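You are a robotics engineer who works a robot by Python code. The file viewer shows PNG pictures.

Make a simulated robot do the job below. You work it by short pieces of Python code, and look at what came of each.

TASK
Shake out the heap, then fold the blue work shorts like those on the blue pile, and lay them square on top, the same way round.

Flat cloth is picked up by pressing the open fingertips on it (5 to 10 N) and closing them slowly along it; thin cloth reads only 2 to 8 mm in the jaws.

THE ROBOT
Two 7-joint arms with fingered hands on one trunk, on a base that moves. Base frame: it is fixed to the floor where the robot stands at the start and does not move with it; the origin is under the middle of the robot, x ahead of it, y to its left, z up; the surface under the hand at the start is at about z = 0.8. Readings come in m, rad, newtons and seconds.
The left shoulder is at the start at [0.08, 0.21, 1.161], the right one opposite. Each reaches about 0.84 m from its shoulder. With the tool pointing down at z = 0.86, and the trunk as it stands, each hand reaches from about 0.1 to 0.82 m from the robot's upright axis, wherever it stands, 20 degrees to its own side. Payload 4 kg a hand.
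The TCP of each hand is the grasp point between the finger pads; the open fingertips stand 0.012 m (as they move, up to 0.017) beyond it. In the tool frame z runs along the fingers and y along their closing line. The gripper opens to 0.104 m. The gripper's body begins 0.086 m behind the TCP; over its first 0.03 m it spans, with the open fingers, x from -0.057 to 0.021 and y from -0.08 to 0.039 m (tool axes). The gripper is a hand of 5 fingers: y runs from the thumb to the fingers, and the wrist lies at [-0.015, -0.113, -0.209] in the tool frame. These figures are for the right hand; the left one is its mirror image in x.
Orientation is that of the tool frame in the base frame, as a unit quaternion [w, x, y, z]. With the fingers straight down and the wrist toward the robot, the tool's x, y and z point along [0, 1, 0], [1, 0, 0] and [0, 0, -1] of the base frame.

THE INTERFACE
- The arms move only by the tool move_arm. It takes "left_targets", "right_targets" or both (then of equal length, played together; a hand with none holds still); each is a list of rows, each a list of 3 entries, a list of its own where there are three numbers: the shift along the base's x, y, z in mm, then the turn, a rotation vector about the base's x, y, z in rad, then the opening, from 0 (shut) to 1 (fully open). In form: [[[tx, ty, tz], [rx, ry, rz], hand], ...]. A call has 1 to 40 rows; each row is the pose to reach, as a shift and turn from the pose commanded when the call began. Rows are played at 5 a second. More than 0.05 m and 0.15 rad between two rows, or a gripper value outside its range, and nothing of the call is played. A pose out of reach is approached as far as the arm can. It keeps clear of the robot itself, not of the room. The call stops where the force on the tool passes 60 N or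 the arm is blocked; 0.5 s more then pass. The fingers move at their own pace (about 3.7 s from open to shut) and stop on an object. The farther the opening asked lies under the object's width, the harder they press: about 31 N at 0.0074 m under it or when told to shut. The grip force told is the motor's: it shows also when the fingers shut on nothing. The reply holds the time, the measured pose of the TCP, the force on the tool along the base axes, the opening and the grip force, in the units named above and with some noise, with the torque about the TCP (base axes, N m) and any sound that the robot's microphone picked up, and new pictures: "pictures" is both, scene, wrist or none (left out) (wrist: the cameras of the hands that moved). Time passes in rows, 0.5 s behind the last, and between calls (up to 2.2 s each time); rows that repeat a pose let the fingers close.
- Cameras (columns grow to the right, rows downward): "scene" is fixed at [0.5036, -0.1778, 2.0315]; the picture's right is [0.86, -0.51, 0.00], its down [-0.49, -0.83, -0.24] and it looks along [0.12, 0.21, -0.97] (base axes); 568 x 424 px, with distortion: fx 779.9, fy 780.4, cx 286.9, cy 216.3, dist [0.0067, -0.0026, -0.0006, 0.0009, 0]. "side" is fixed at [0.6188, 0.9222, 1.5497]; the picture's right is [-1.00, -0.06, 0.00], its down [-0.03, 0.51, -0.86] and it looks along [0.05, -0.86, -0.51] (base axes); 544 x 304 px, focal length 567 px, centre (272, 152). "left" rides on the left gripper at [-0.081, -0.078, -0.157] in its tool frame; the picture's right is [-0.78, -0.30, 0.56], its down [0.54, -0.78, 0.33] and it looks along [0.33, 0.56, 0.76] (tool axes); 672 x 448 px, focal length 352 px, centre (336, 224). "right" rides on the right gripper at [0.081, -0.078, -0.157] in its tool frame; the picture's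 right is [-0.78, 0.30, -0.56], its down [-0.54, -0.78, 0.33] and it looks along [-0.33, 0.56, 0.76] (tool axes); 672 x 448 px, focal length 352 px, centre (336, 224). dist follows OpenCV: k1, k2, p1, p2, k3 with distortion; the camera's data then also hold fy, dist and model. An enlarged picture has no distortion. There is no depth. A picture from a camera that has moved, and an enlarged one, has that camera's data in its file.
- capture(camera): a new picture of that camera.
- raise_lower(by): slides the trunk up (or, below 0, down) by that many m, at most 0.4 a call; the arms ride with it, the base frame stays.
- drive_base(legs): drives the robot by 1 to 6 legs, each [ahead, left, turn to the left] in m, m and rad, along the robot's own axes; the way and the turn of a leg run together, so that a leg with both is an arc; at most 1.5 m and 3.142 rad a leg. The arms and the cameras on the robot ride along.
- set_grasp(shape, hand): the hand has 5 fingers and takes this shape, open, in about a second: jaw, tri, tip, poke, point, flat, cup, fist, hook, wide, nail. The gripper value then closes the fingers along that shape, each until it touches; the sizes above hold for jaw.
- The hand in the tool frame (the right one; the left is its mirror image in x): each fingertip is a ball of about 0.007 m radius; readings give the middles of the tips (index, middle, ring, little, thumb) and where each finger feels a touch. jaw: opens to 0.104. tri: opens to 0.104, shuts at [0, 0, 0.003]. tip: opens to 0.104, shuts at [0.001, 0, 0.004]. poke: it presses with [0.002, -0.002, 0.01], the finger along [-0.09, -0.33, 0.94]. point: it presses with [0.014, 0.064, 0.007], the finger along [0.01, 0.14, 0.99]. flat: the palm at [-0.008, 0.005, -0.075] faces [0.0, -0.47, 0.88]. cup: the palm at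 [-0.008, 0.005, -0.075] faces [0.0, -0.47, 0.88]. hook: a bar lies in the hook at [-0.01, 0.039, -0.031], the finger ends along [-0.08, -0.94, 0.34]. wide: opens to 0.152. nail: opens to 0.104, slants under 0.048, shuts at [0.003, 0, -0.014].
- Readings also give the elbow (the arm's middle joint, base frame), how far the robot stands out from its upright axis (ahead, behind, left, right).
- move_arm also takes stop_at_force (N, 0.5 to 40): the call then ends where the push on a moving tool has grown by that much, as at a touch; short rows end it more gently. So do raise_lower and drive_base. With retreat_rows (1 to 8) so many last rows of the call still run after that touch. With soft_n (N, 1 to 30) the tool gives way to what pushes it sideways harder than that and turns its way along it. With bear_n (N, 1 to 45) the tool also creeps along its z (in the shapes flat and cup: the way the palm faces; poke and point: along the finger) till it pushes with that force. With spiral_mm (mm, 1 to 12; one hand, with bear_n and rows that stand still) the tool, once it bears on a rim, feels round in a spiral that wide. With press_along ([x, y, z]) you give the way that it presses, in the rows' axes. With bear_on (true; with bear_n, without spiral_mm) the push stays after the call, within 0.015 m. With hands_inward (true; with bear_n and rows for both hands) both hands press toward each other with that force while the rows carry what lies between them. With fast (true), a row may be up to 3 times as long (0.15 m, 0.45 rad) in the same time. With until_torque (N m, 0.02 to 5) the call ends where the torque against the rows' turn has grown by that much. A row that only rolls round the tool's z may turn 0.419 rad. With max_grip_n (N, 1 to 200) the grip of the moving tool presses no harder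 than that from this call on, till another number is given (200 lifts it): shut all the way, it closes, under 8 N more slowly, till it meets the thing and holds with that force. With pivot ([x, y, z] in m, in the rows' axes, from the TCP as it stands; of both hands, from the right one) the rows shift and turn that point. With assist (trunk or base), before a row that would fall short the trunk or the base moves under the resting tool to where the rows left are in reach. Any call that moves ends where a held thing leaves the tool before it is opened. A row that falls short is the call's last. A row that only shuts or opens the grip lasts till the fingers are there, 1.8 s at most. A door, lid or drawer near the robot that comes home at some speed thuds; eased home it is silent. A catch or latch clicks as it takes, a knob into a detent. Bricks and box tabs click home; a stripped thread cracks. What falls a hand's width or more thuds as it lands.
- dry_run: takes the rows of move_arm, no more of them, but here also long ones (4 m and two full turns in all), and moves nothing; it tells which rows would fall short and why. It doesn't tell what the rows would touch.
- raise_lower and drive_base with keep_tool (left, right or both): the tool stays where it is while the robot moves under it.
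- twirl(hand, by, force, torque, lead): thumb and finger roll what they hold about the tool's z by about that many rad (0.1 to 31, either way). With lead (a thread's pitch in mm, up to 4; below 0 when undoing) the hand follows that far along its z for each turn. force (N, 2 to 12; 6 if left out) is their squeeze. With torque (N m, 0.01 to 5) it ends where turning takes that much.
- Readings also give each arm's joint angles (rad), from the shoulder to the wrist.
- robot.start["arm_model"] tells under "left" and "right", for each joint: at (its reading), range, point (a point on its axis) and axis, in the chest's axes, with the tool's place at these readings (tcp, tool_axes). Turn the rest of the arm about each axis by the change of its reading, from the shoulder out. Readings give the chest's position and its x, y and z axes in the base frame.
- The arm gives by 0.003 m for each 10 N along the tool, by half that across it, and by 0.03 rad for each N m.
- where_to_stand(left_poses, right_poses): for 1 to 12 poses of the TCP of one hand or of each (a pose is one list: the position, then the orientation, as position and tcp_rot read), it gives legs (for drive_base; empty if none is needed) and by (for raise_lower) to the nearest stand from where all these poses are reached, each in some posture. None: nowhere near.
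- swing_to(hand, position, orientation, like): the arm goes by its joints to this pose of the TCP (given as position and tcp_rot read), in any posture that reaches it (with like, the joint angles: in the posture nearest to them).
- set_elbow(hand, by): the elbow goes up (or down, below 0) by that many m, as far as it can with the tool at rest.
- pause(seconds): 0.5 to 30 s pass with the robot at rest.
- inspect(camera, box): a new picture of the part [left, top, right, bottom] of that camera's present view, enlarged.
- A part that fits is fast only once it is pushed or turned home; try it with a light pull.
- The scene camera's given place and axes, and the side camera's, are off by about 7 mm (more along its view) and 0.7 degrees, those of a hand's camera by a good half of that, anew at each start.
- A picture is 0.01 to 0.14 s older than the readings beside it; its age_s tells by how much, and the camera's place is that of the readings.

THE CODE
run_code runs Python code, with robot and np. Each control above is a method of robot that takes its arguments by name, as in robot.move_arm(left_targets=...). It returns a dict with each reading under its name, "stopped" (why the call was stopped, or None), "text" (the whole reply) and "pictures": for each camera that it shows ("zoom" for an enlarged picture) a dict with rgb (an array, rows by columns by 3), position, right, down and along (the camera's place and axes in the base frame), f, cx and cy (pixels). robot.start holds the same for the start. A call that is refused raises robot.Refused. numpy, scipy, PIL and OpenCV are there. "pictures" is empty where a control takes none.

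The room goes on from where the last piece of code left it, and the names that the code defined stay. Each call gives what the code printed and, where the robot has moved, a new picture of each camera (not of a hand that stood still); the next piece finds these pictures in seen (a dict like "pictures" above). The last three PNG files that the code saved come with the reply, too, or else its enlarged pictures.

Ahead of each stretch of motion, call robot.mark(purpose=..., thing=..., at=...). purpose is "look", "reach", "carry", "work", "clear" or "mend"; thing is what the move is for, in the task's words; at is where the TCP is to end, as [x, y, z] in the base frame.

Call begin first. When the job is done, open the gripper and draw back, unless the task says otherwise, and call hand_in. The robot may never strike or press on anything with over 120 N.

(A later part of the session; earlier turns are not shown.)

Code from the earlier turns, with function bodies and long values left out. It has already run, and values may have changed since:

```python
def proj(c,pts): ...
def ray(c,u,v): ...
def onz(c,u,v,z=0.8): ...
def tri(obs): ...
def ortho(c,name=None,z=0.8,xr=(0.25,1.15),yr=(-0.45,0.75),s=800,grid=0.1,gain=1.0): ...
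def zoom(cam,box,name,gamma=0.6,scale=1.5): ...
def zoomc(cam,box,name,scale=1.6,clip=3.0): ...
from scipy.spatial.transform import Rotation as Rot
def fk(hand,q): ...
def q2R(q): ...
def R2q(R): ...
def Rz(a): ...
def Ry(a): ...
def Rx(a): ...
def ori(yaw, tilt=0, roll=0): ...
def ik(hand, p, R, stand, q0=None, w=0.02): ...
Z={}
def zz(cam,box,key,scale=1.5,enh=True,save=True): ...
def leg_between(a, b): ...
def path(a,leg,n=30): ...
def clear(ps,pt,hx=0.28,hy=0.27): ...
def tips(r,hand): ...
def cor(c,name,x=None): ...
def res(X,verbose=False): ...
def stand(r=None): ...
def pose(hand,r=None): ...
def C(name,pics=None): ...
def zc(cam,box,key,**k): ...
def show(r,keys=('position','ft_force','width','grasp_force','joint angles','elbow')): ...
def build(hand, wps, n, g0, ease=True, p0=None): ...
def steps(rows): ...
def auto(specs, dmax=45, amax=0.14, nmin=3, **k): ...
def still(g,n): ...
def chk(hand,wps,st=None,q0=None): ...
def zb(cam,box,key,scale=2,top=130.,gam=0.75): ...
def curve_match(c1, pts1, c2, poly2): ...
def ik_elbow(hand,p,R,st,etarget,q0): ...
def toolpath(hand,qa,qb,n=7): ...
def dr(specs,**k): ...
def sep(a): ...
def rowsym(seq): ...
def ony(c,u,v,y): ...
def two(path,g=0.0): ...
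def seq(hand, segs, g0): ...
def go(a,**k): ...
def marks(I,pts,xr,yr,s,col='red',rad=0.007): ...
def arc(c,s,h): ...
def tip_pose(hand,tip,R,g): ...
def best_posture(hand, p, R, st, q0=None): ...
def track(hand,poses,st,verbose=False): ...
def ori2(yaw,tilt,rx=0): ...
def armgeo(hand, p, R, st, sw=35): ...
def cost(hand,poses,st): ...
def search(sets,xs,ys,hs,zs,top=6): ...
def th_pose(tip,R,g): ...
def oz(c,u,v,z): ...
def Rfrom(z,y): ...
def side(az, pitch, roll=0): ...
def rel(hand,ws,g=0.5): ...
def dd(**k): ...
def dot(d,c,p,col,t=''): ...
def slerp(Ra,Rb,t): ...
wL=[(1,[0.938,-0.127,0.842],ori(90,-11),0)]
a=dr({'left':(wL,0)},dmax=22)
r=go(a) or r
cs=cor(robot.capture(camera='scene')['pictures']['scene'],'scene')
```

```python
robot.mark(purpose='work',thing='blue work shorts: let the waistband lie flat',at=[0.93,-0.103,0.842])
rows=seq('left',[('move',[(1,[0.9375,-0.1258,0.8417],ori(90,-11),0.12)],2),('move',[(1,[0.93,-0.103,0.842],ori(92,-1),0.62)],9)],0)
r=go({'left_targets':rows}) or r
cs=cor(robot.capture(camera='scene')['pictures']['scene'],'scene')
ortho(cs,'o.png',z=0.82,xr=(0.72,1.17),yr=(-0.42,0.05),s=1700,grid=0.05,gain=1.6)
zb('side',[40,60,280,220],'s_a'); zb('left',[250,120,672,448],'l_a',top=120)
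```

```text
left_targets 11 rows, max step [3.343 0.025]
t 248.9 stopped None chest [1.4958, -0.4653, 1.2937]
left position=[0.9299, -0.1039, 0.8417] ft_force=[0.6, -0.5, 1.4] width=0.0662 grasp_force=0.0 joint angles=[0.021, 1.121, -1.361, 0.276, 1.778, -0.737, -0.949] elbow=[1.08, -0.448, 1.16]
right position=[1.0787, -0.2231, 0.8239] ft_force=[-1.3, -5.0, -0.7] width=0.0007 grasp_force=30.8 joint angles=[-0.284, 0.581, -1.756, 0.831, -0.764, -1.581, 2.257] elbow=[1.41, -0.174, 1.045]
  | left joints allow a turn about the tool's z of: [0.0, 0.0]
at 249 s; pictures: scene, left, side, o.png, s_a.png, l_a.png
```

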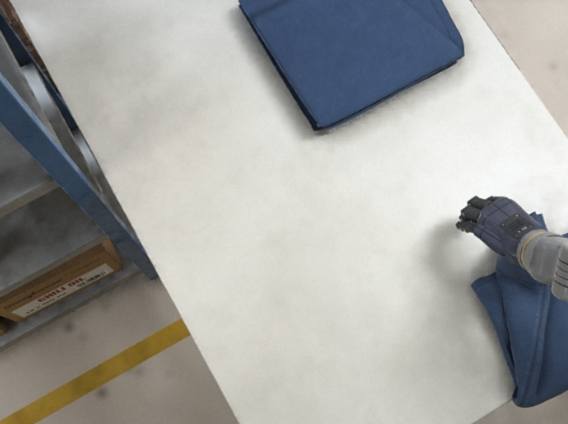

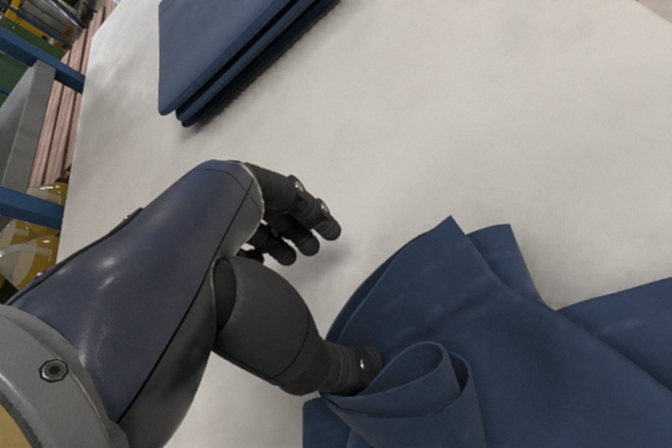

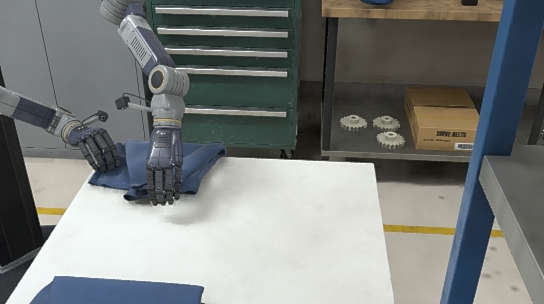

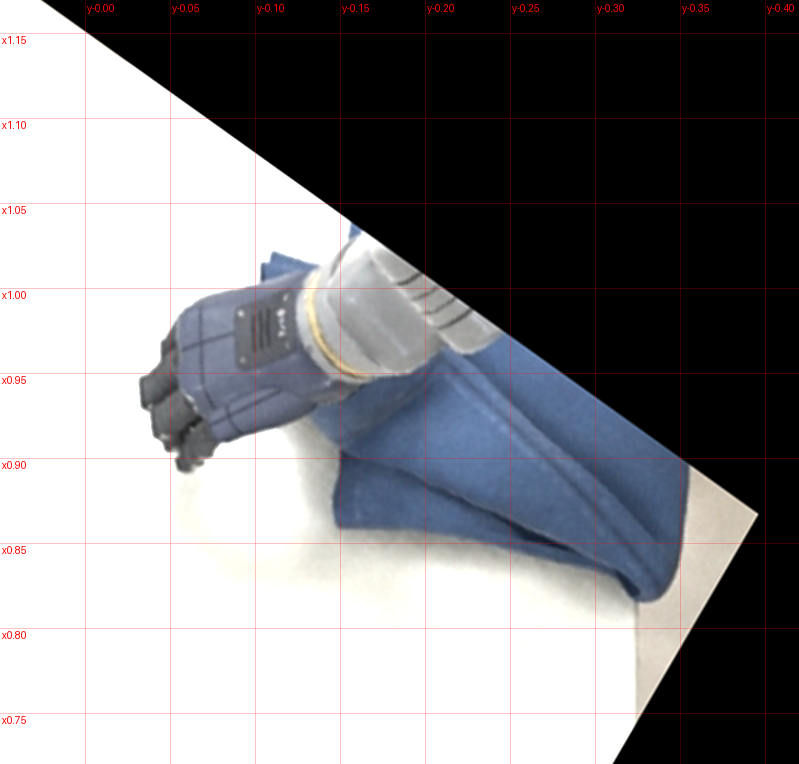

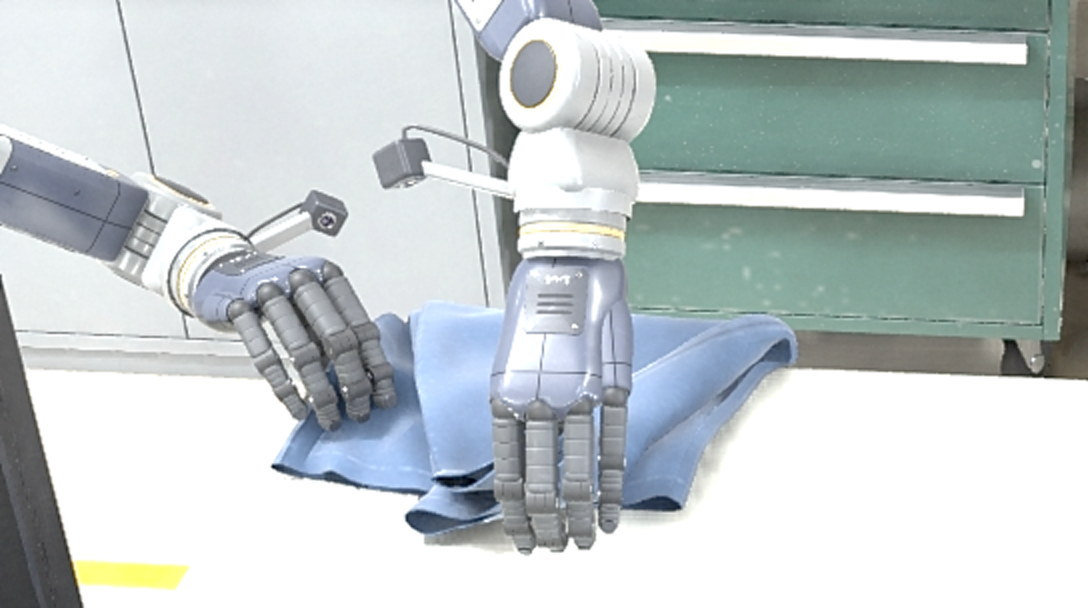

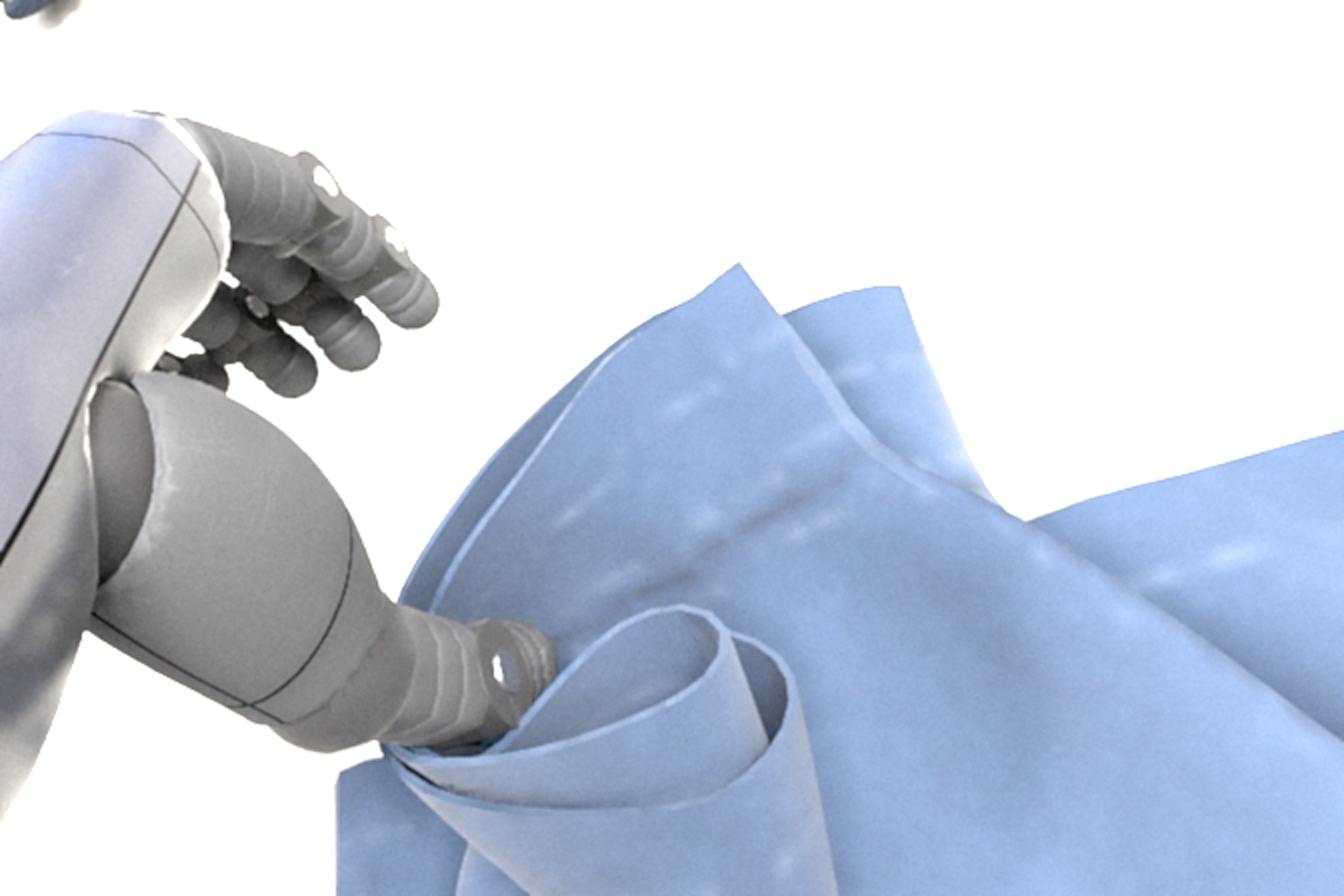

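```python
st0=stand()
for zc_ in [1.29,1.20,1.13,1.05]:
    st=(st0[0],st0[1],st0[2],zc_); print('== chest',zc_)
    wl=[(0,)+th_pose([0.88,-0.132,0.848],ori(100,3),0.62),(0,)+th_pose([0.815,-0.12,0.835],ori(108,6),0.62),(0,)+th_pose([0.865,-0.342,0.778],ori(95,56),0.5)]
    chk('left',wl,st=st)
    wr=[(0,[1.078,-0.223,0.824],ori(139,52),0),(0,)+th_pose([1.07,-0.342,0.778],ori(145,56),0.5),(0,)+th_pose([1.055,-0.315,0.811],ori(145,56),0.3),(0,)+th_pose([1.055,-0.315,0.811],ori(130,56),0.3)]
    chk('right',wr,st=st)
```

```text
== chest 1.29
left [ 0.873 -0.093  0.853] q [-0.041  1.158 -1.254  0.065  1.875 -0.664 -1.05 ] err 0.008 0.035 elbow [ 1.085 -0.43   1.165] wrist [ 0.893 -0.225  1.057]
left [ 0.803 -0.082  0.842] q [-0.007  1.132 -1.216  0.065  1.886 -0.464 -1.03 ] err 0.038 0.130 elbow [ 1.083 -0.44   1.157] wrist [ 0.885 -0.243  1.043]
left [ 0.864 -0.326  0.808] q [ 0.61   0.736 -0.697  0.065  2.387 -1.389 -2.378] err 0.016 0.092 elbow [ 1.117 -0.594  1.058] wrist [ 0.895 -0.561  0.858]
right [ 1.078 -0.223  0.824] q [-0.275  0.584 -1.762  0.841 -0.767 -1.572  2.259] err 0.000 0.000 elbow [ 1.409 -0.172  1.043] wrist [ 1.265 -0.366  0.863]
right [ 1.056 -0.333  0.808] q [-0.984  0.646 -1.531  0.32  -0.554 -1.526  2.426] err 0.000 0.000 elbow [ 1.383 -0.293  1.051] wrist [ 1.259 -0.456  0.831]
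right [ 1.046 -0.309  0.832] q [-0.718  0.658 -1.639  0.568 -0.64  -1.568  2.334] err 0.000 0.000 elbow [ 1.374 -0.245  1.054] wrist [ 1.249 -0.433  0.855]
right [ 1.048 -0.307  0.832] q [-1.177  0.754 -1.363  0.065 -0.361 -1.547  2.375] err 0.001 0.008 elbow [ 1.375 -0.338  1.069] wrist [ 1.214 -0.477  0.858]
== chest 1.2
left [ 0.873 -0.093  0.853] q [ 0.105  1.282 -1.377  0.346  1.75  -0.79  -0.741] err 0.000 0.000 elbow [ 1.052 -0.458  1.112] wrist [ 0.88  -0.218  1.056]
left [ 0.803 -0.082  0.842] q [ 0.004  1.282 -1.276  0.065  1.836 -0.649 -0.885] err 0.016 0.070 elbow [ 1.067 -0.433  1.11 ] wrist [ 0.857 -0.23   1.037]
left [ 0.864 -0.326  0.808] q [ 0.798  0.684 -0.749  0.473  2.271 -1.339 -2.098] err 0.000 0.000 elbow [ 1.133 -0.628  0.959] wrist [ 0.869 -0.563  0.831]
right [ 1.078 -0.223  0.824] q [-0.047  0.693 -1.861  1.255 -0.76  -1.682  2.002] err 0.000 0.000 elbow [ 1.408 -0.126  0.974] wrist [ 1.265 -0.366  0.863]
right [ 1.056 -0.333  0.808] q [-0.554  0.704 -1.68   0.929 -0.695 -1.715  2.109] err 0.000 0.000 elbow [ 1.366 -0.214  0.974] wrist [ 1.259 -0.456  0.831]
right [ 1.046 -0.309  0.832] q [-0.414  0.741 -1.734  1.053 -0.711 -1.699  2.048] err 0.000 0.000 elbow [ 1.365 -0.186  0.982] wrist [ 1.249 -0.433  0.855]
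right [ 1.048 -0.307  0.832] q [-0.709  0.784 -1.511  0.777 -0.547 -1.847  2.073] err 0.000 0.000 elbow [ 1.348 -0.245  0.988] wrist [ 1.212 -0.479  0.855]
== chest 1.13
left [ 0.873 -0.093  0.853] q [ 0.182  1.393 -1.411  0.505  1.706 -0.877 -0.578] err 0.000 0.000 elbow [ 1.035 -0.474  1.075] wrist [ 0.88  -0.217  1.056]
left [ 0.803 -0.082  0.842] q [ 0.009  1.402 -1.302  0.065  1.807 -0.787 -0.799] err 0.008 0.036 elbow [ 1.059 -0.429  1.075] wrist [ 0.843 -0.223  1.036]
left [ 0.864 -0.326  0.808] q [ 0.946  0.636 -0.789  0.839  2.154 -1.235 -1.829] err 0.000 0.000 elbow [ 1.153 -0.651  0.88 ] wrist [ 0.869 -0.563  0.831]
right [ 1.078 -0.223  0.824] q [ 0.014  0.79  -1.842  1.49  -0.718 -1.753  1.828] err 0.000 0.000 elbow [ 1.4   -0.104  0.924] wrist [ 1.265 -0.366  0.863]
right [ 1.056 -0.333  0.808] q [-0.424  0.782 -1.702  1.208 -0.707 -1.792  1.914] err 0.000 0.000 elbow [ 1.356 -0.186  0.92 ] wrist [ 1.259 -0.456  0.831]
right [ 1.046 -0.309  0.832] q [-0.317  0.827 -1.727  1.303 -0.702 -1.764  1.862] err 0.000 0.000 elbow [ 1.355 -0.161  0.93 ] wrist [ 1.249 -0.433  0.855]
right [ 1.048 -0.307  0.832] q [-0.575  0.853 -1.53   1.055 -0.595 -1.945  1.877] err 0.000 0.000 elbow [ 1.336 -0.216  0.933] wrist [ 1.212 -0.479  0.855]
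== chest 1.05
left [ 0.873 -0.093  0.853] q [ 0.203  1.53  -1.399  0.554  1.713 -0.996 -0.494] err 0.000 0.000 elbow [ 1.028 -0.478  1.035] wrist [ 0.88  -0.217  1.056]
left [ 0.803 -0.082  0.842] q [ 0.011  1.538 -1.322  0.065  1.785 -0.923 -0.718] err 0.004 0.020 elbow [ 1.055 -0.426  1.036] wrist [ 0.837 -0.219  1.037]
left [ 0.864 -0.326  0.808] q [ 1.024  0.667 -0.81   1.097  2.08  -1.163 -1.568] err 0.000 0.000 elbow [ 1.151 -0.666  0.806] wrist [ 0.869 -0.563  0.831]
right [ 1.078 -0.223  0.824] q [ 0.019  0.902 -1.741  1.694 -0.649 -1.824  1.635] err 0.000 0.000 elbow [ 1.385 -0.09   0.868] wrist [ 1.265 -0.366  0.863]
right [ 1.056 -0.333  0.808] q [-0.367  0.892 -1.66   1.44  -0.675 -1.862  1.715] err 0.000 0.000 elbow [ 1.339 -0.168  0.864] wrist [ 1.259 -0.456  0.831]
right [ 1.046 -0.309  0.832] q [-0.28   0.939 -1.657  1.511 -0.654 -1.825  1.667] err 0.000 0.000 elbow [ 1.34  -0.147  0.875] wrist [ 1.249 -0.433  0.855]
right [ 1.048 -0.307  0.832] q [-0.52   0.886 -1.389  1.272 -0.734 -1.977  1.607] err 0.000 0.000 elbow [ 1.334 -0.204  0.858] wrist [ 1.212 -0.479  0.855]
at 249 s; pictures: none, as the robot has not moved
```

```python
robot.mark(purpose='work',thing='blue work shorts: stroke the curled waist corner flat',at=[0.80,-0.09,0.842])
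r=robot.raise_lower(by=-0.125,keep_tool='both'); show(r)
for rr in [10,-10]: print(rr,np.round(ori(120,5,rr)@np.array([0.015,-0.113,-0.209]),3))
w1=(1,)+th_pose([0.878,-0.132,0.85],ori(108,2,-5),0.62)
w2=(1,)+th_pose([0.815,-0.12,0.836],ori(122,5,-8),0.62)
chk('left',[w1,w2]); dd(left=[w1[1:3],w2[1:3]])
```

```text
t 251.9 stopped None chest [1.4961, -0.4655, 1.1693]
left position=[0.9297, -0.1042, 0.8428] ft_force=[1.2, 1.3, 1.0] width=0.0651 grasp_force=0.0 joint angles=[0.236, 1.33, -1.518, 0.703, 1.7, -0.857, -0.567] elbow=[1.034, -0.492, 1.097]
right position=[1.0785, -0.2238, 0.8244] ft_force=[-1.0, -4.3, -0.7] width=0.0007 grasp_force=30.8 joint angles=[-0.012, 0.726, -1.847, 1.374, -0.759, -1.724, 1.902] elbow=[1.407, -0.116, 0.949]
10 [ 0.082 -0.103  0.198]
-10 [ 0.023 -0.138  0.193]
left [ 0.865 -0.094  0.854] q [ 0.125  1.347 -1.437  0.363  1.775 -0.828 -0.531] err 0.000 0.000 elbow [ 1.045 -0.461  1.101] wrist [ 0.871 -0.219  1.057]
left [ 0.793 -0.087  0.842] q [ 0.018  1.334 -1.366  0.065  1.834 -0.672 -0.53 ] err 0.012 0.053 elbow [ 1.061 -0.434  1.096] wrist [ 0.847 -0.232  1.035]
['left hand would fall short: row 2 (row 2: joint 4 at its end (1 is at the shoulder); short by 0.038 m and 0.122 rad; no clear posture reaches the last pose from here; it does with the base 0.1 m ahead and 0.0 to the left; it does with the tool turned by [0.105, 0.506, 0.087] rad about the base axes; with assist the robot looks for a place from which the rows are in reach)']
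at 252 s; pictures: scene, side
```

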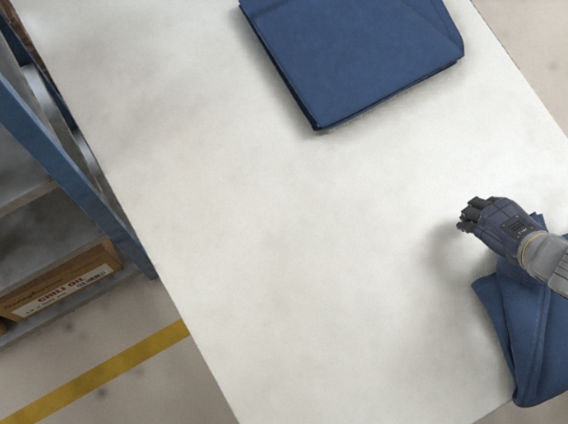

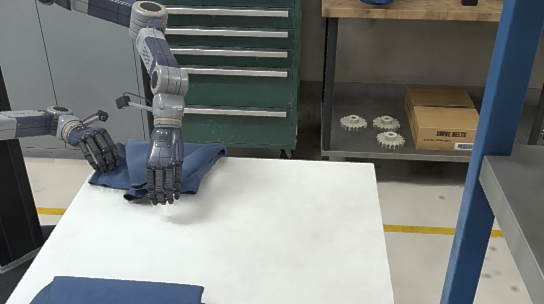

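```python
w1=(1,)+th_pose([0.878,-0.132,0.85],ori(106,5,7),0.62)
w2=(1,)+th_pose([0.818,-0.122,0.836],ori(120,14,14),0.55)
chk('left',[w1,w2]); dd(left=[w1[1:3],w2[1:3]])
a=dr({'left':([w1],0.62)},dmax=14)
r=go(a) or r
def look(z=0.82,lb=[250,120,672,448]):
    cs=cor(robot.capture(camera='scene')['pictures']['scene'],'scene')
    ortho(cs,'o.png',z=z,xr=(0.72,1.17),yr=(-0.42,0.05),s=1700,grid=0.05,gain=1.6)
    zb('side',[40,80,280,230],'s_a'); zb('left',lb,'l_a',top=120)
look()
```

```text
left [ 0.868 -0.093  0.856] q [ 0.23   1.357 -1.597  0.665  1.532 -0.652 -0.288] err 0.000 0.000 elbow [ 1.032 -0.488  1.107] wrist [ 0.913 -0.217  1.055]
left [ 0.803 -0.09   0.847] q [ 0.176  1.329 -1.697  0.548  1.196 -0.42   0.125] err 0.000 0.000 elbow [ 1.039 -0.474  1.101] wrist [ 0.907 -0.216  1.021]
['every row is in reach']
6 ['every row is in reach']
left_targets 6 rows, max step [13.128  0.058]
t 254.7 stopped None chest [1.496, -0.4655, 1.1684]
left position=[0.8677, -0.0933, 0.8555] ft_force=[1.9, -0.5, -0.1] width=0.0633 grasp_force=0.1 joint angles=[0.236, 1.374, -1.628, 0.688, 1.545, -0.639, -0.271] elbow=[1.031, -0.491, 1.111]
right position=[1.0785, -0.2241, 0.8235] ft_force=[-1.3, -4.1, -0.1] width=0.0007 grasp_force=31.1 joint angles=[-0.012, 0.724, -1.847, 1.374, -0.759, -1.724, 1.902] elbow=[1.407, -0.116, 0.948]
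  | left joints allow a turn about the tool's z of: [0.524, 0.0]
at 255 s; pictures: scene, left, side, o.png, s_a.png, l_a.png
```

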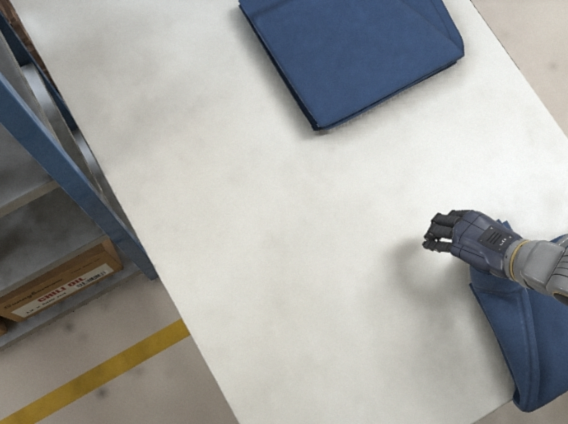

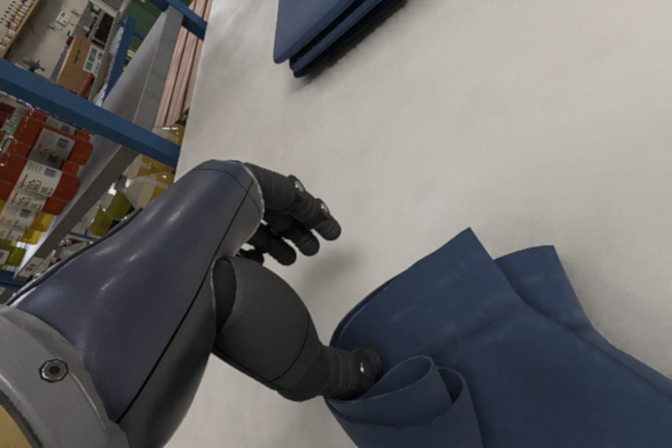

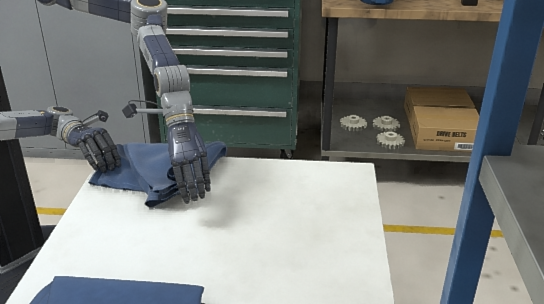

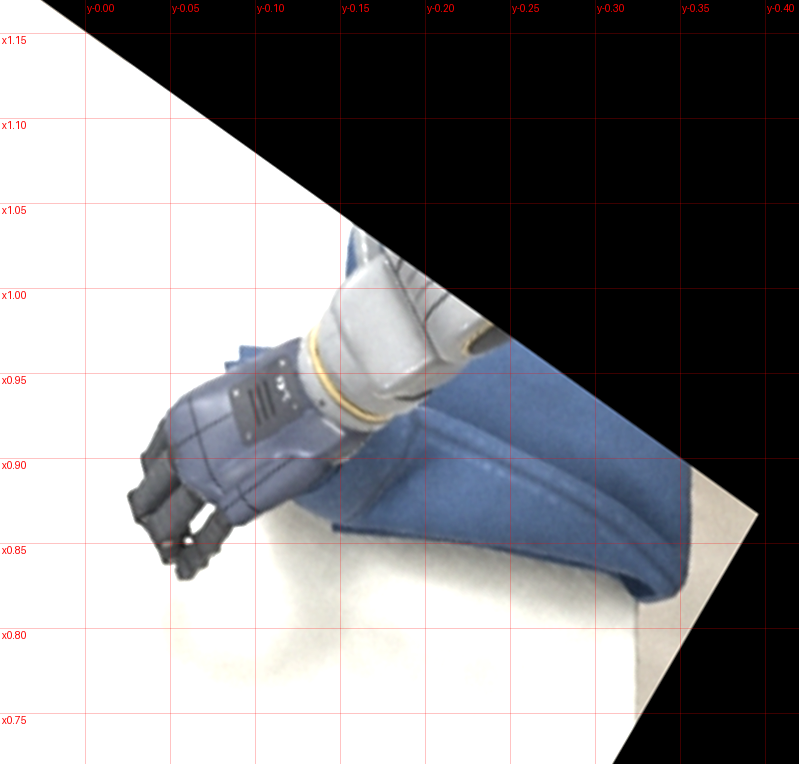

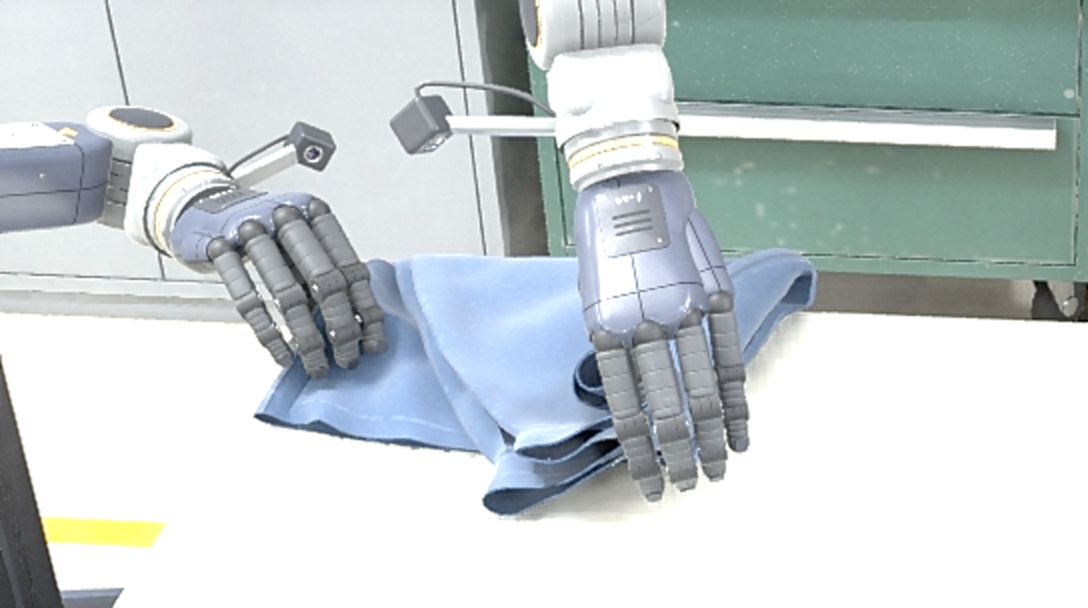

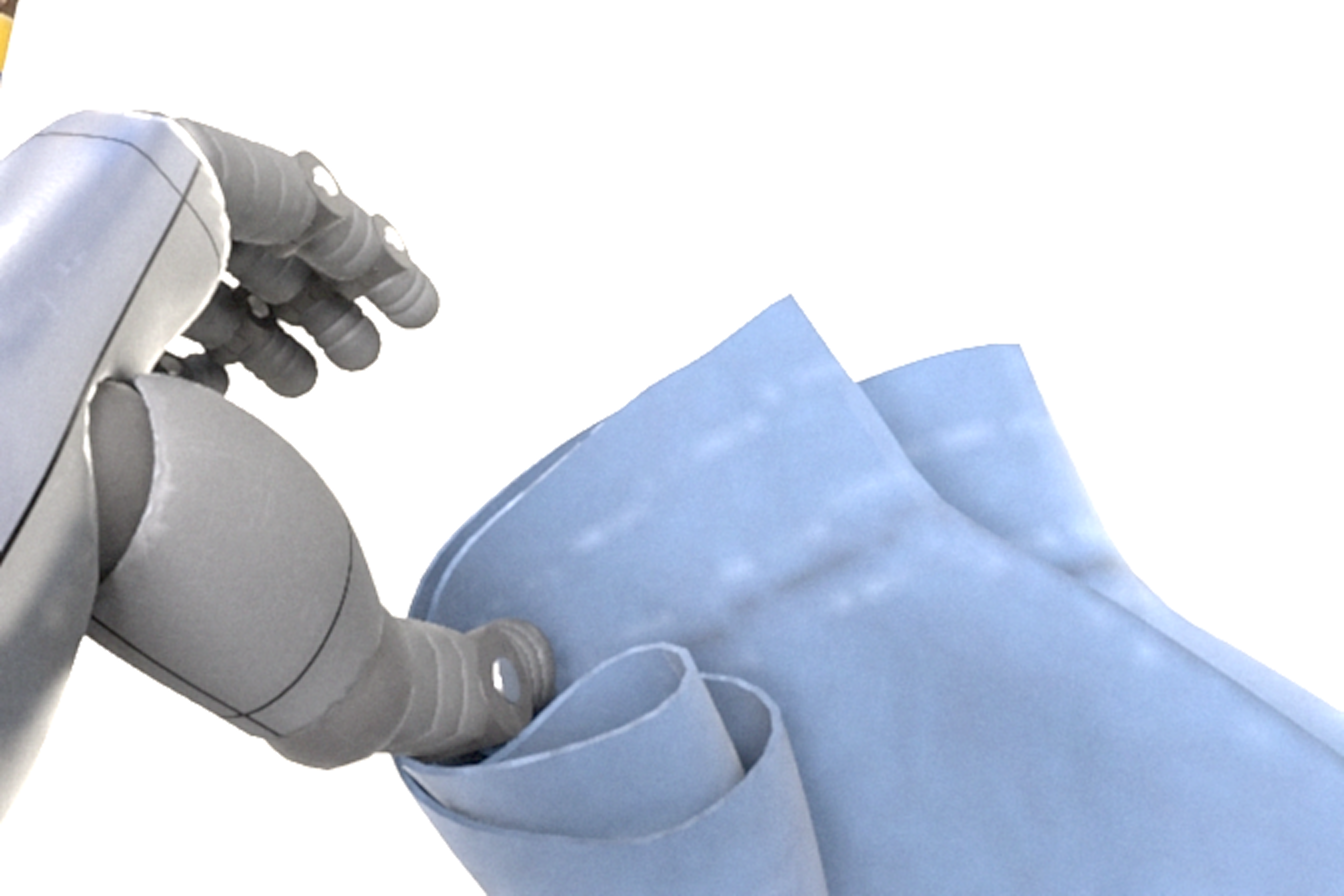

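```python
LA,S=Z['l_a'],Z['s_a']
print('B corner',tri([(LA,792,295),(S,517,440)]))
print('A corner',tri([(LA,1020,345),(S,486,497)]))
print('A band',tri([(LA,1115,555),(S,497,458)]))
print('flank end',tri([(LA,690,655),(S,578,372)]))
for z in [0.81,0.825,0.84]: print(z,'B',onz(LA,792,295,z),onz(LA,940,495,z),'A',onz(LA,1020,345,z),onz(LA,1115,555,z))
print(tips(r,'right')); print(tips(r,'left'))
zb('side',[110,150,230,220],'s_b'); zb('right',[0,130,450,430],'r_a',top=120)
```

```text
B corner (array([ 0.945, -0.087,  0.857]), [0.0011274034333600311, 0.0011274034333601005])
A corner (array([ 0.967, -0.091,  0.816]), [0.0009914541385880253, 0.0009914541385877625])
A band (array([ 0.97 , -0.127,  0.817]), [0.000385316685946362, 0.00038531668594667855])
flank end (array([ 0.922, -0.139,  0.868]), [0.0009929791514708022, 0.0009929791514706782])
0.81 B [ 0.931 -0.063  0.81 ] [ 0.947 -0.111  0.81 ] A [ 0.967 -0.088  0.81 ] [ 0.969 -0.126  0.81 ]
0.825 B [ 0.936 -0.071  0.825] [ 0.951 -0.114  0.825] A [ 0.969 -0.094  0.825] [ 0.971 -0.128  0.825]
0.84 B [ 0.941 -0.078  0.84 ] [ 0.954 -0.118  0.84 ] A [ 0.971 -0.099  0.84 ] [ 0.973 -0.131  0.84 ]
[[ 1.066 -0.223  0.83 ]
 [ 1.08  -0.211  0.827]
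 [ 1.096 -0.201  0.824]
 [ 1.112 -0.197  0.834]
 [ 1.077 -0.227  0.82 ]]
[[ 0.863 -0.054  0.854]
 [ 0.846 -0.059  0.856]
 [ 0.831 -0.063  0.862]
 [ 0.818 -0.065  0.876]
 [ 0.878 -0.133  0.849]]
at 255 s; pictures: s_b.png, r_a.png
```

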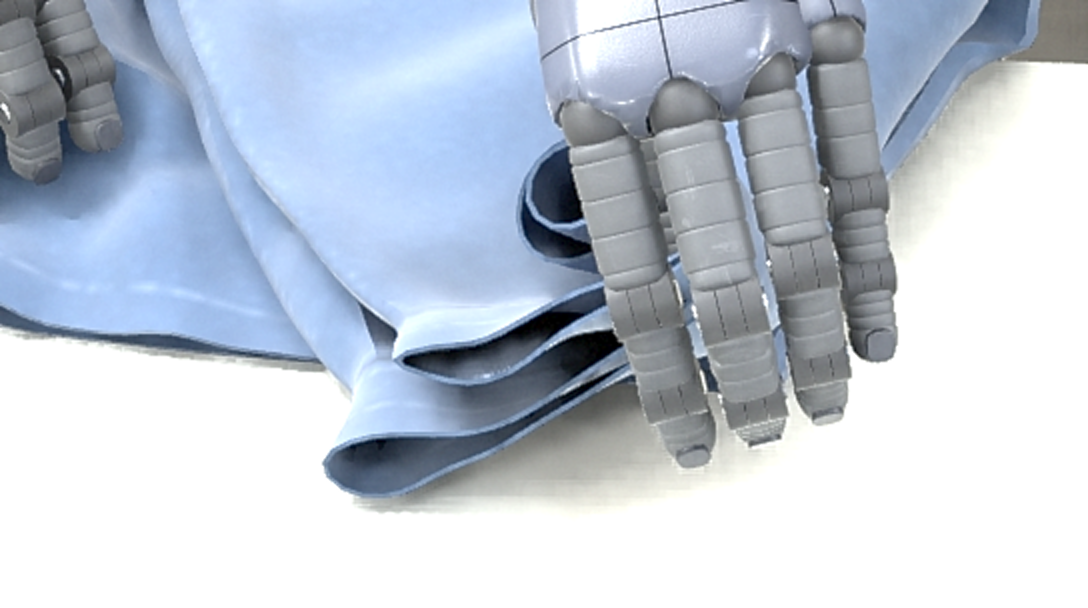

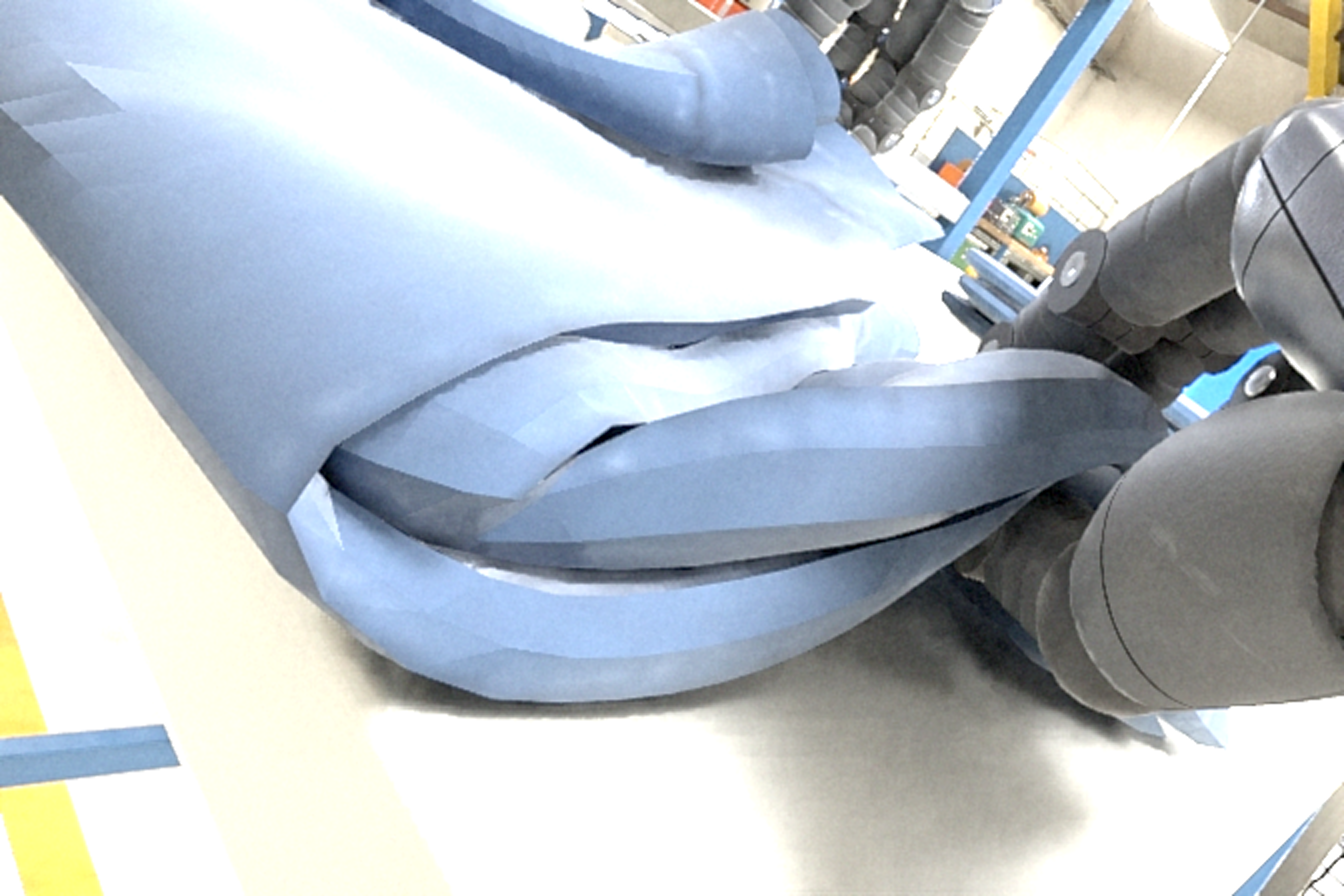

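```python
print('left cam',C('left')['position'])
Rr=pose('right')[1]; Rp=ori(178,42)
segs=[('move',[(1,)+th_pose([1.078,-0.227,0.813],Rr,0.3)],6),
      ('move',[(0.25,)+th_pose([1.145,-0.232,0.813],ori(143,52),0.3),(0.42,)+th_pose([1.15,-0.205,0.855],ori(152,48),0.2),(0.75,)+th_pose([1.04,-0.125,0.868],ori(172,44),0),(1,)+th_pose([0.952,-0.113,0.858],Rp,0)],16)]
rows=seq('right',segs,0); print(steps(rows))
print([x for x in robot.dry_run(right_targets=rows)['text'].split('\n') if 'fingertips' not in x])
chk('right',[segs[1][1][-1],(1,)+th_pose([0.94,-0.113,0.809],Rp,0),(1,)+th_pose([0.995,-0.125,0.809],Rp,0)])
# clearance to the left camera
cam=C('left')['position']; p0,R0_=pose('right')
hp=[np.array([x,y,z]) for x in (-0.058,0.021) for y,z in [(0.039,-0.06),(0.039,-0.086),(0.039,-0.116),(0.0,-0.16),(-0.06,-0.21)]]+[np.array([0.081,-0.078,-0.157])]
print([round(min(np.linalg.norm(p0+np.array(w[0])/1000+Rot.from_rotvec(w[1]).as_matrix()@R0_@h-cam) for h in hp),3) for w in rows[-8:]])
```

```text
left cam [ 0.991 -0.157  0.998]
(np.float64(37.51430117726577), np.float64(0.0962774608089835))
['every row is in reach']
right [ 0.948 -0.113  0.866] q [ 0.376  1.191 -1.904  1.211 -0.82  -0.405  2.235] err 0.000 0.000 elbow [ 1.429 -0.003  1.065] wrist [ 1.173 -0.106  0.945]
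right [ 0.936 -0.113  0.817] q [ 0.285  1.09  -1.897  1.013 -1.113 -0.403  2.501] err 0.000 0.000 elbow [ 1.414 -0.025  1.037] wrist [ 1.161 -0.106  0.896]
right [ 0.991 -0.125  0.817] q [ 0.459  1.092 -2.012  1.269 -1.004 -0.507  2.339] err 0.000 0.000 elbow [ 1.454 -0.003  1.039] wrist [ 1.216 -0.118  0.896]
[np.float64(0.137), np.float64(0.106), np.float64(0.082), np.float64(0.067), np.float64(0.053), np.float64(0.044), np.float64(0.033), np.float64(0.03)]
at 255 s; pictures: scene, side
```

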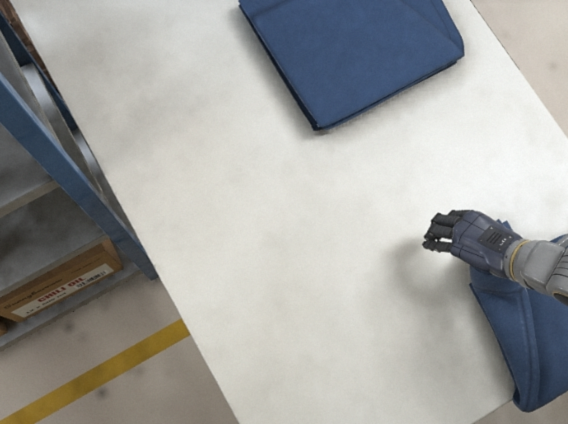

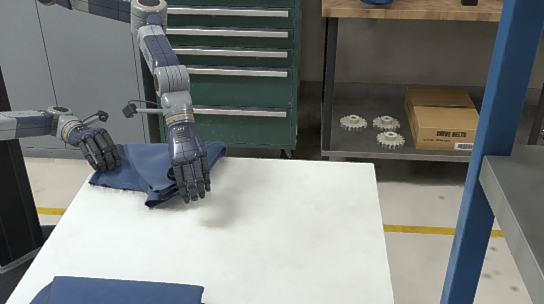

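```python
Rp=ori(186,48)
segs=[('move',[(1,)+th_pose([1.078,-0.227,0.813],Rr,0.3)],6),
      ('move',[(0.25,)+th_pose([1.145,-0.232,0.813],ori(143,52),0.3),(0.42,)+th_pose([1.15,-0.205,0.855],ori(154,50),0.2),(0.75,)+th_pose([1.04,-0.12,0.866],ori(180,50),0),(1,)+th_pose([0.95,-0.11,0.861],Rp,0)],16)]
rows=seq('right',segs,0); print(steps(rows))
print([round(min(np.linalg.norm(p0+np.array(w[0])/1000+Rot.from_rotvec(w[1]).as_matrix()@R0_@h-cam) for h in hp),3) for w in rows[-8:]])
robot.mark(purpose='mend',thing='blue work shorts: hold the side end of the waistband',at=[0.936,-0.11,0.817])
r=go({'right_targets':rows}) or r
look()
```

```text
(np.float64(38.32536118806798), np.float64(0.12668613209592883))
[np.float64(0.144), np.float64(0.116), np.float64(0.094), np.float64(0.078), np.float64(0.068), np.float64(0.057), np.float64(0.051), np.float64(0.043)]
right_targets 22 rows, max step [38.325  0.127]
t 260.4 stopped None chest [1.4958, -0.4647, 1.1676]
left position=[0.8683, -0.0928, 0.8555] ft_force=[1.2, 0.2, 0.3] width=0.0636 grasp_force=0.0 joint angles=[0.239, 1.375, -1.628, 0.695, 1.545, -0.639, -0.267] elbow=[1.031, -0.492, 1.111]
right position=[0.9465, -0.1104, 0.8686] ft_force=[0.0, -0.9, -2.1] width=0.0 grasp_force=2.7 joint angles=[0.374, 1.255, -2.054, 1.122, -1.44, -0.49, 2.937] elbow=[1.422, 0.003, 1.083]
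  | right joints allow a turn about the tool's z of: [3.491, 0.0]
at 260 s; pictures: scene, right, side, o.png, s_a.png, l_a.png
```

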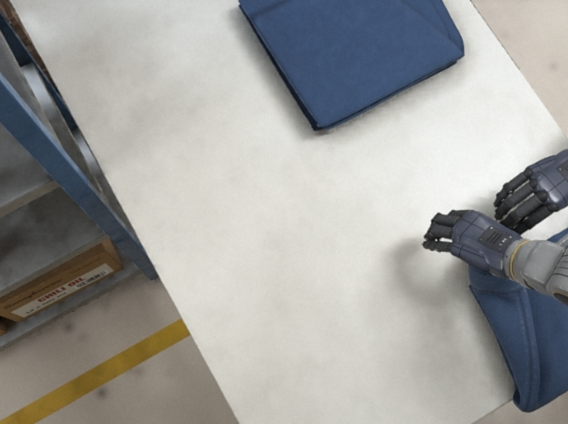

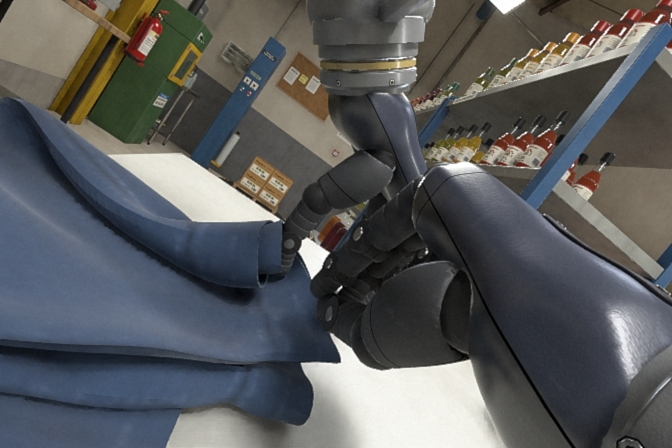

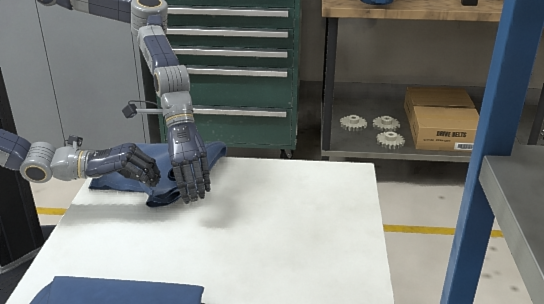

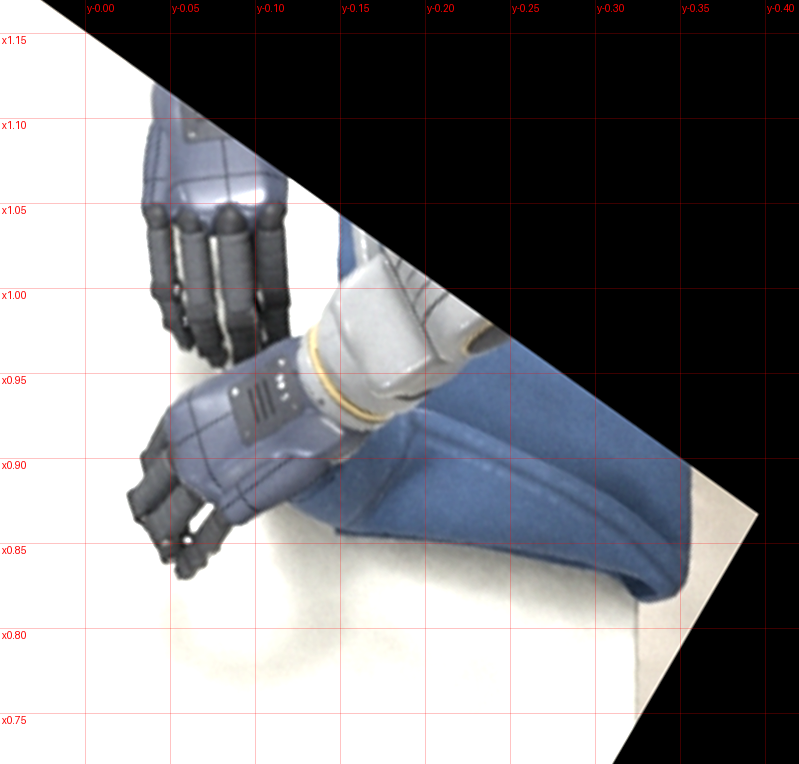

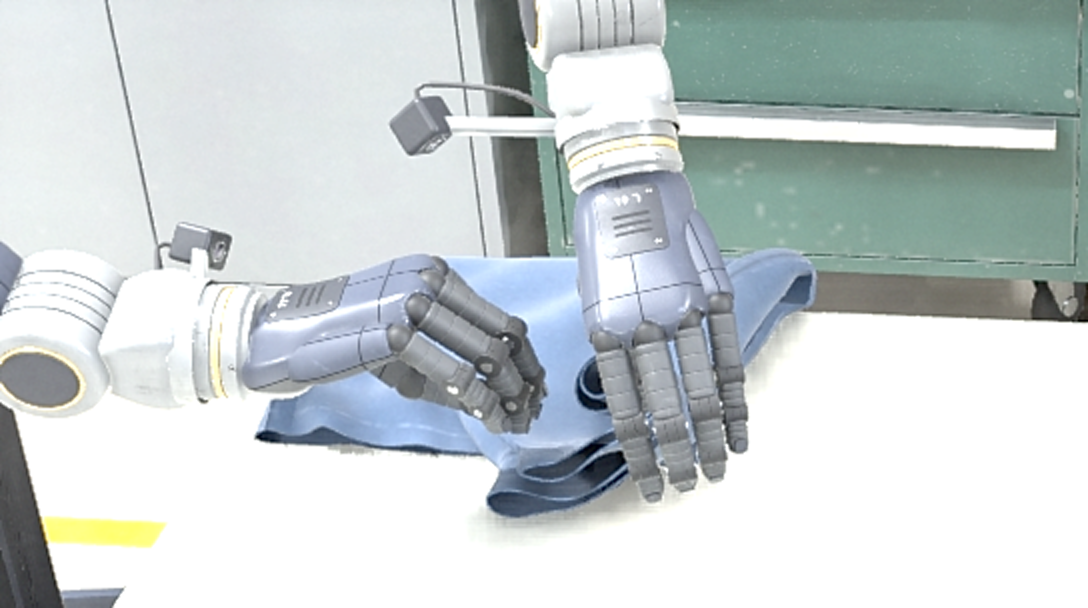

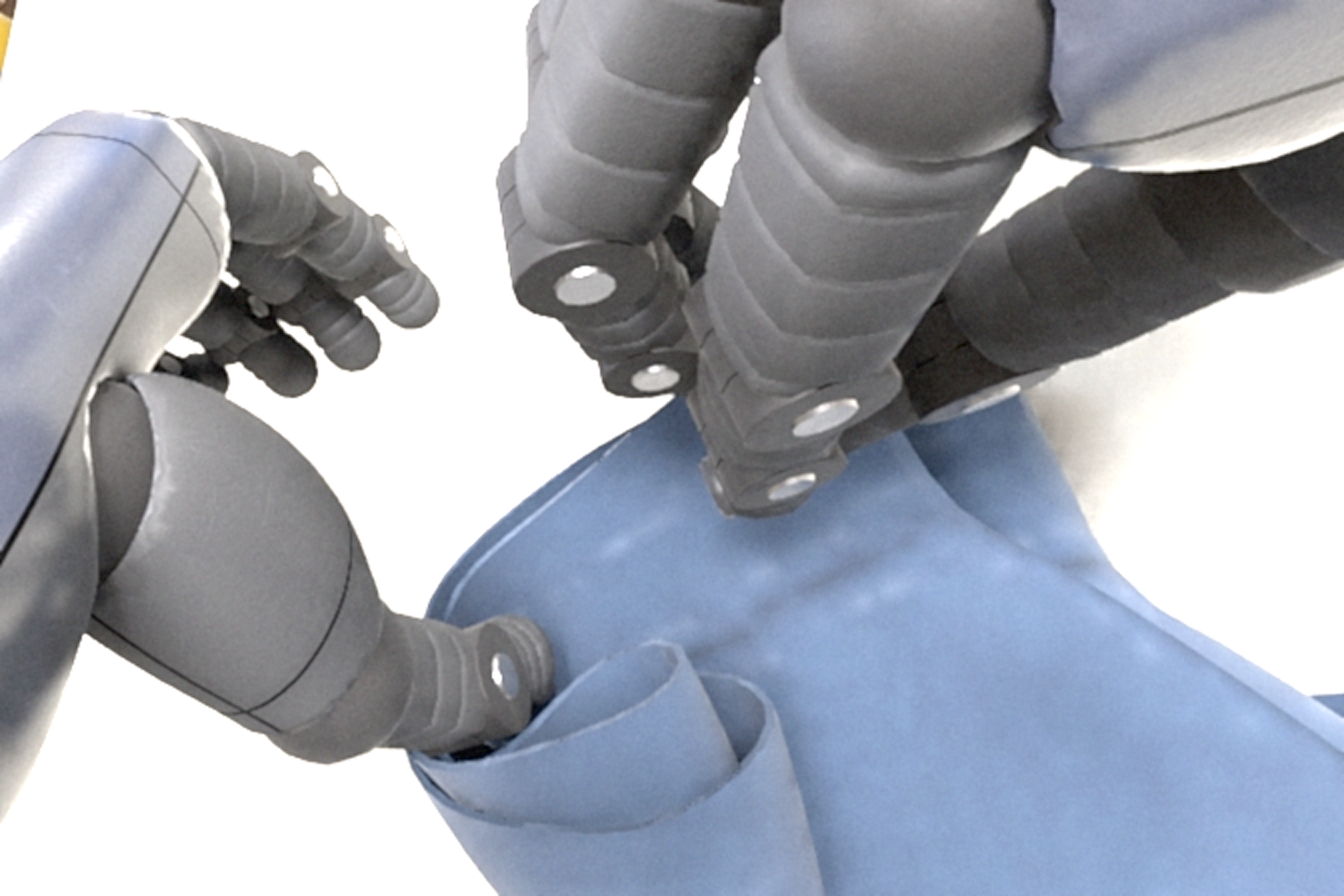

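```python
Rp=ori(178,38)
rows=seq('right',[('move',[(1,)+th_pose([0.938,-0.112,0.826],Rp,0)],3),('move',[(1,)+th_pose([0.938,-0.112,0.807],Rp,0)],5)],0)
r=go({'right_targets':rows},stop_at_force=6) or r
print(tips(r,'right')); print([l for l in r['text'].split('\n') if 'touch' in l])
look()
```

```text
right_targets 8 rows, max step [15.37   0.094]
t 263.4 stopped None chest [1.4959, -0.4649, 1.1677]
left position=[0.8685, -0.0928, 0.8556] ft_force=[1.6, 0.4, 0.1] width=0.0644 grasp_force=0.0 joint angles=[0.239, 1.375, -1.628, 0.695, 1.543, -0.639, -0.265] elbow=[1.031, -0.492, 1.111]
right position=[0.9334, -0.1117, 0.8149] ft_force=[-1.9, -1.9, -0.1] width=0.0 grasp_force=30.8 joint angles=[0.248, 1.213, -2.028, 1.038, -0.869, -0.408, 2.459] elbow=[1.395, -0.019, 1.071]
  | right joints allow a turn about the tool's z of: [2.793, 0.0]
[[ 0.931 -0.118  0.813]
 [ 0.928 -0.098  0.816]
 [ 0.934 -0.084  0.815]
 [ 0.941 -0.069  0.825]
 [ 0.93  -0.108  0.819]]
[]
at 264 s; pictures: scene, right, side, o.png, s_a.png, l_a.png
```

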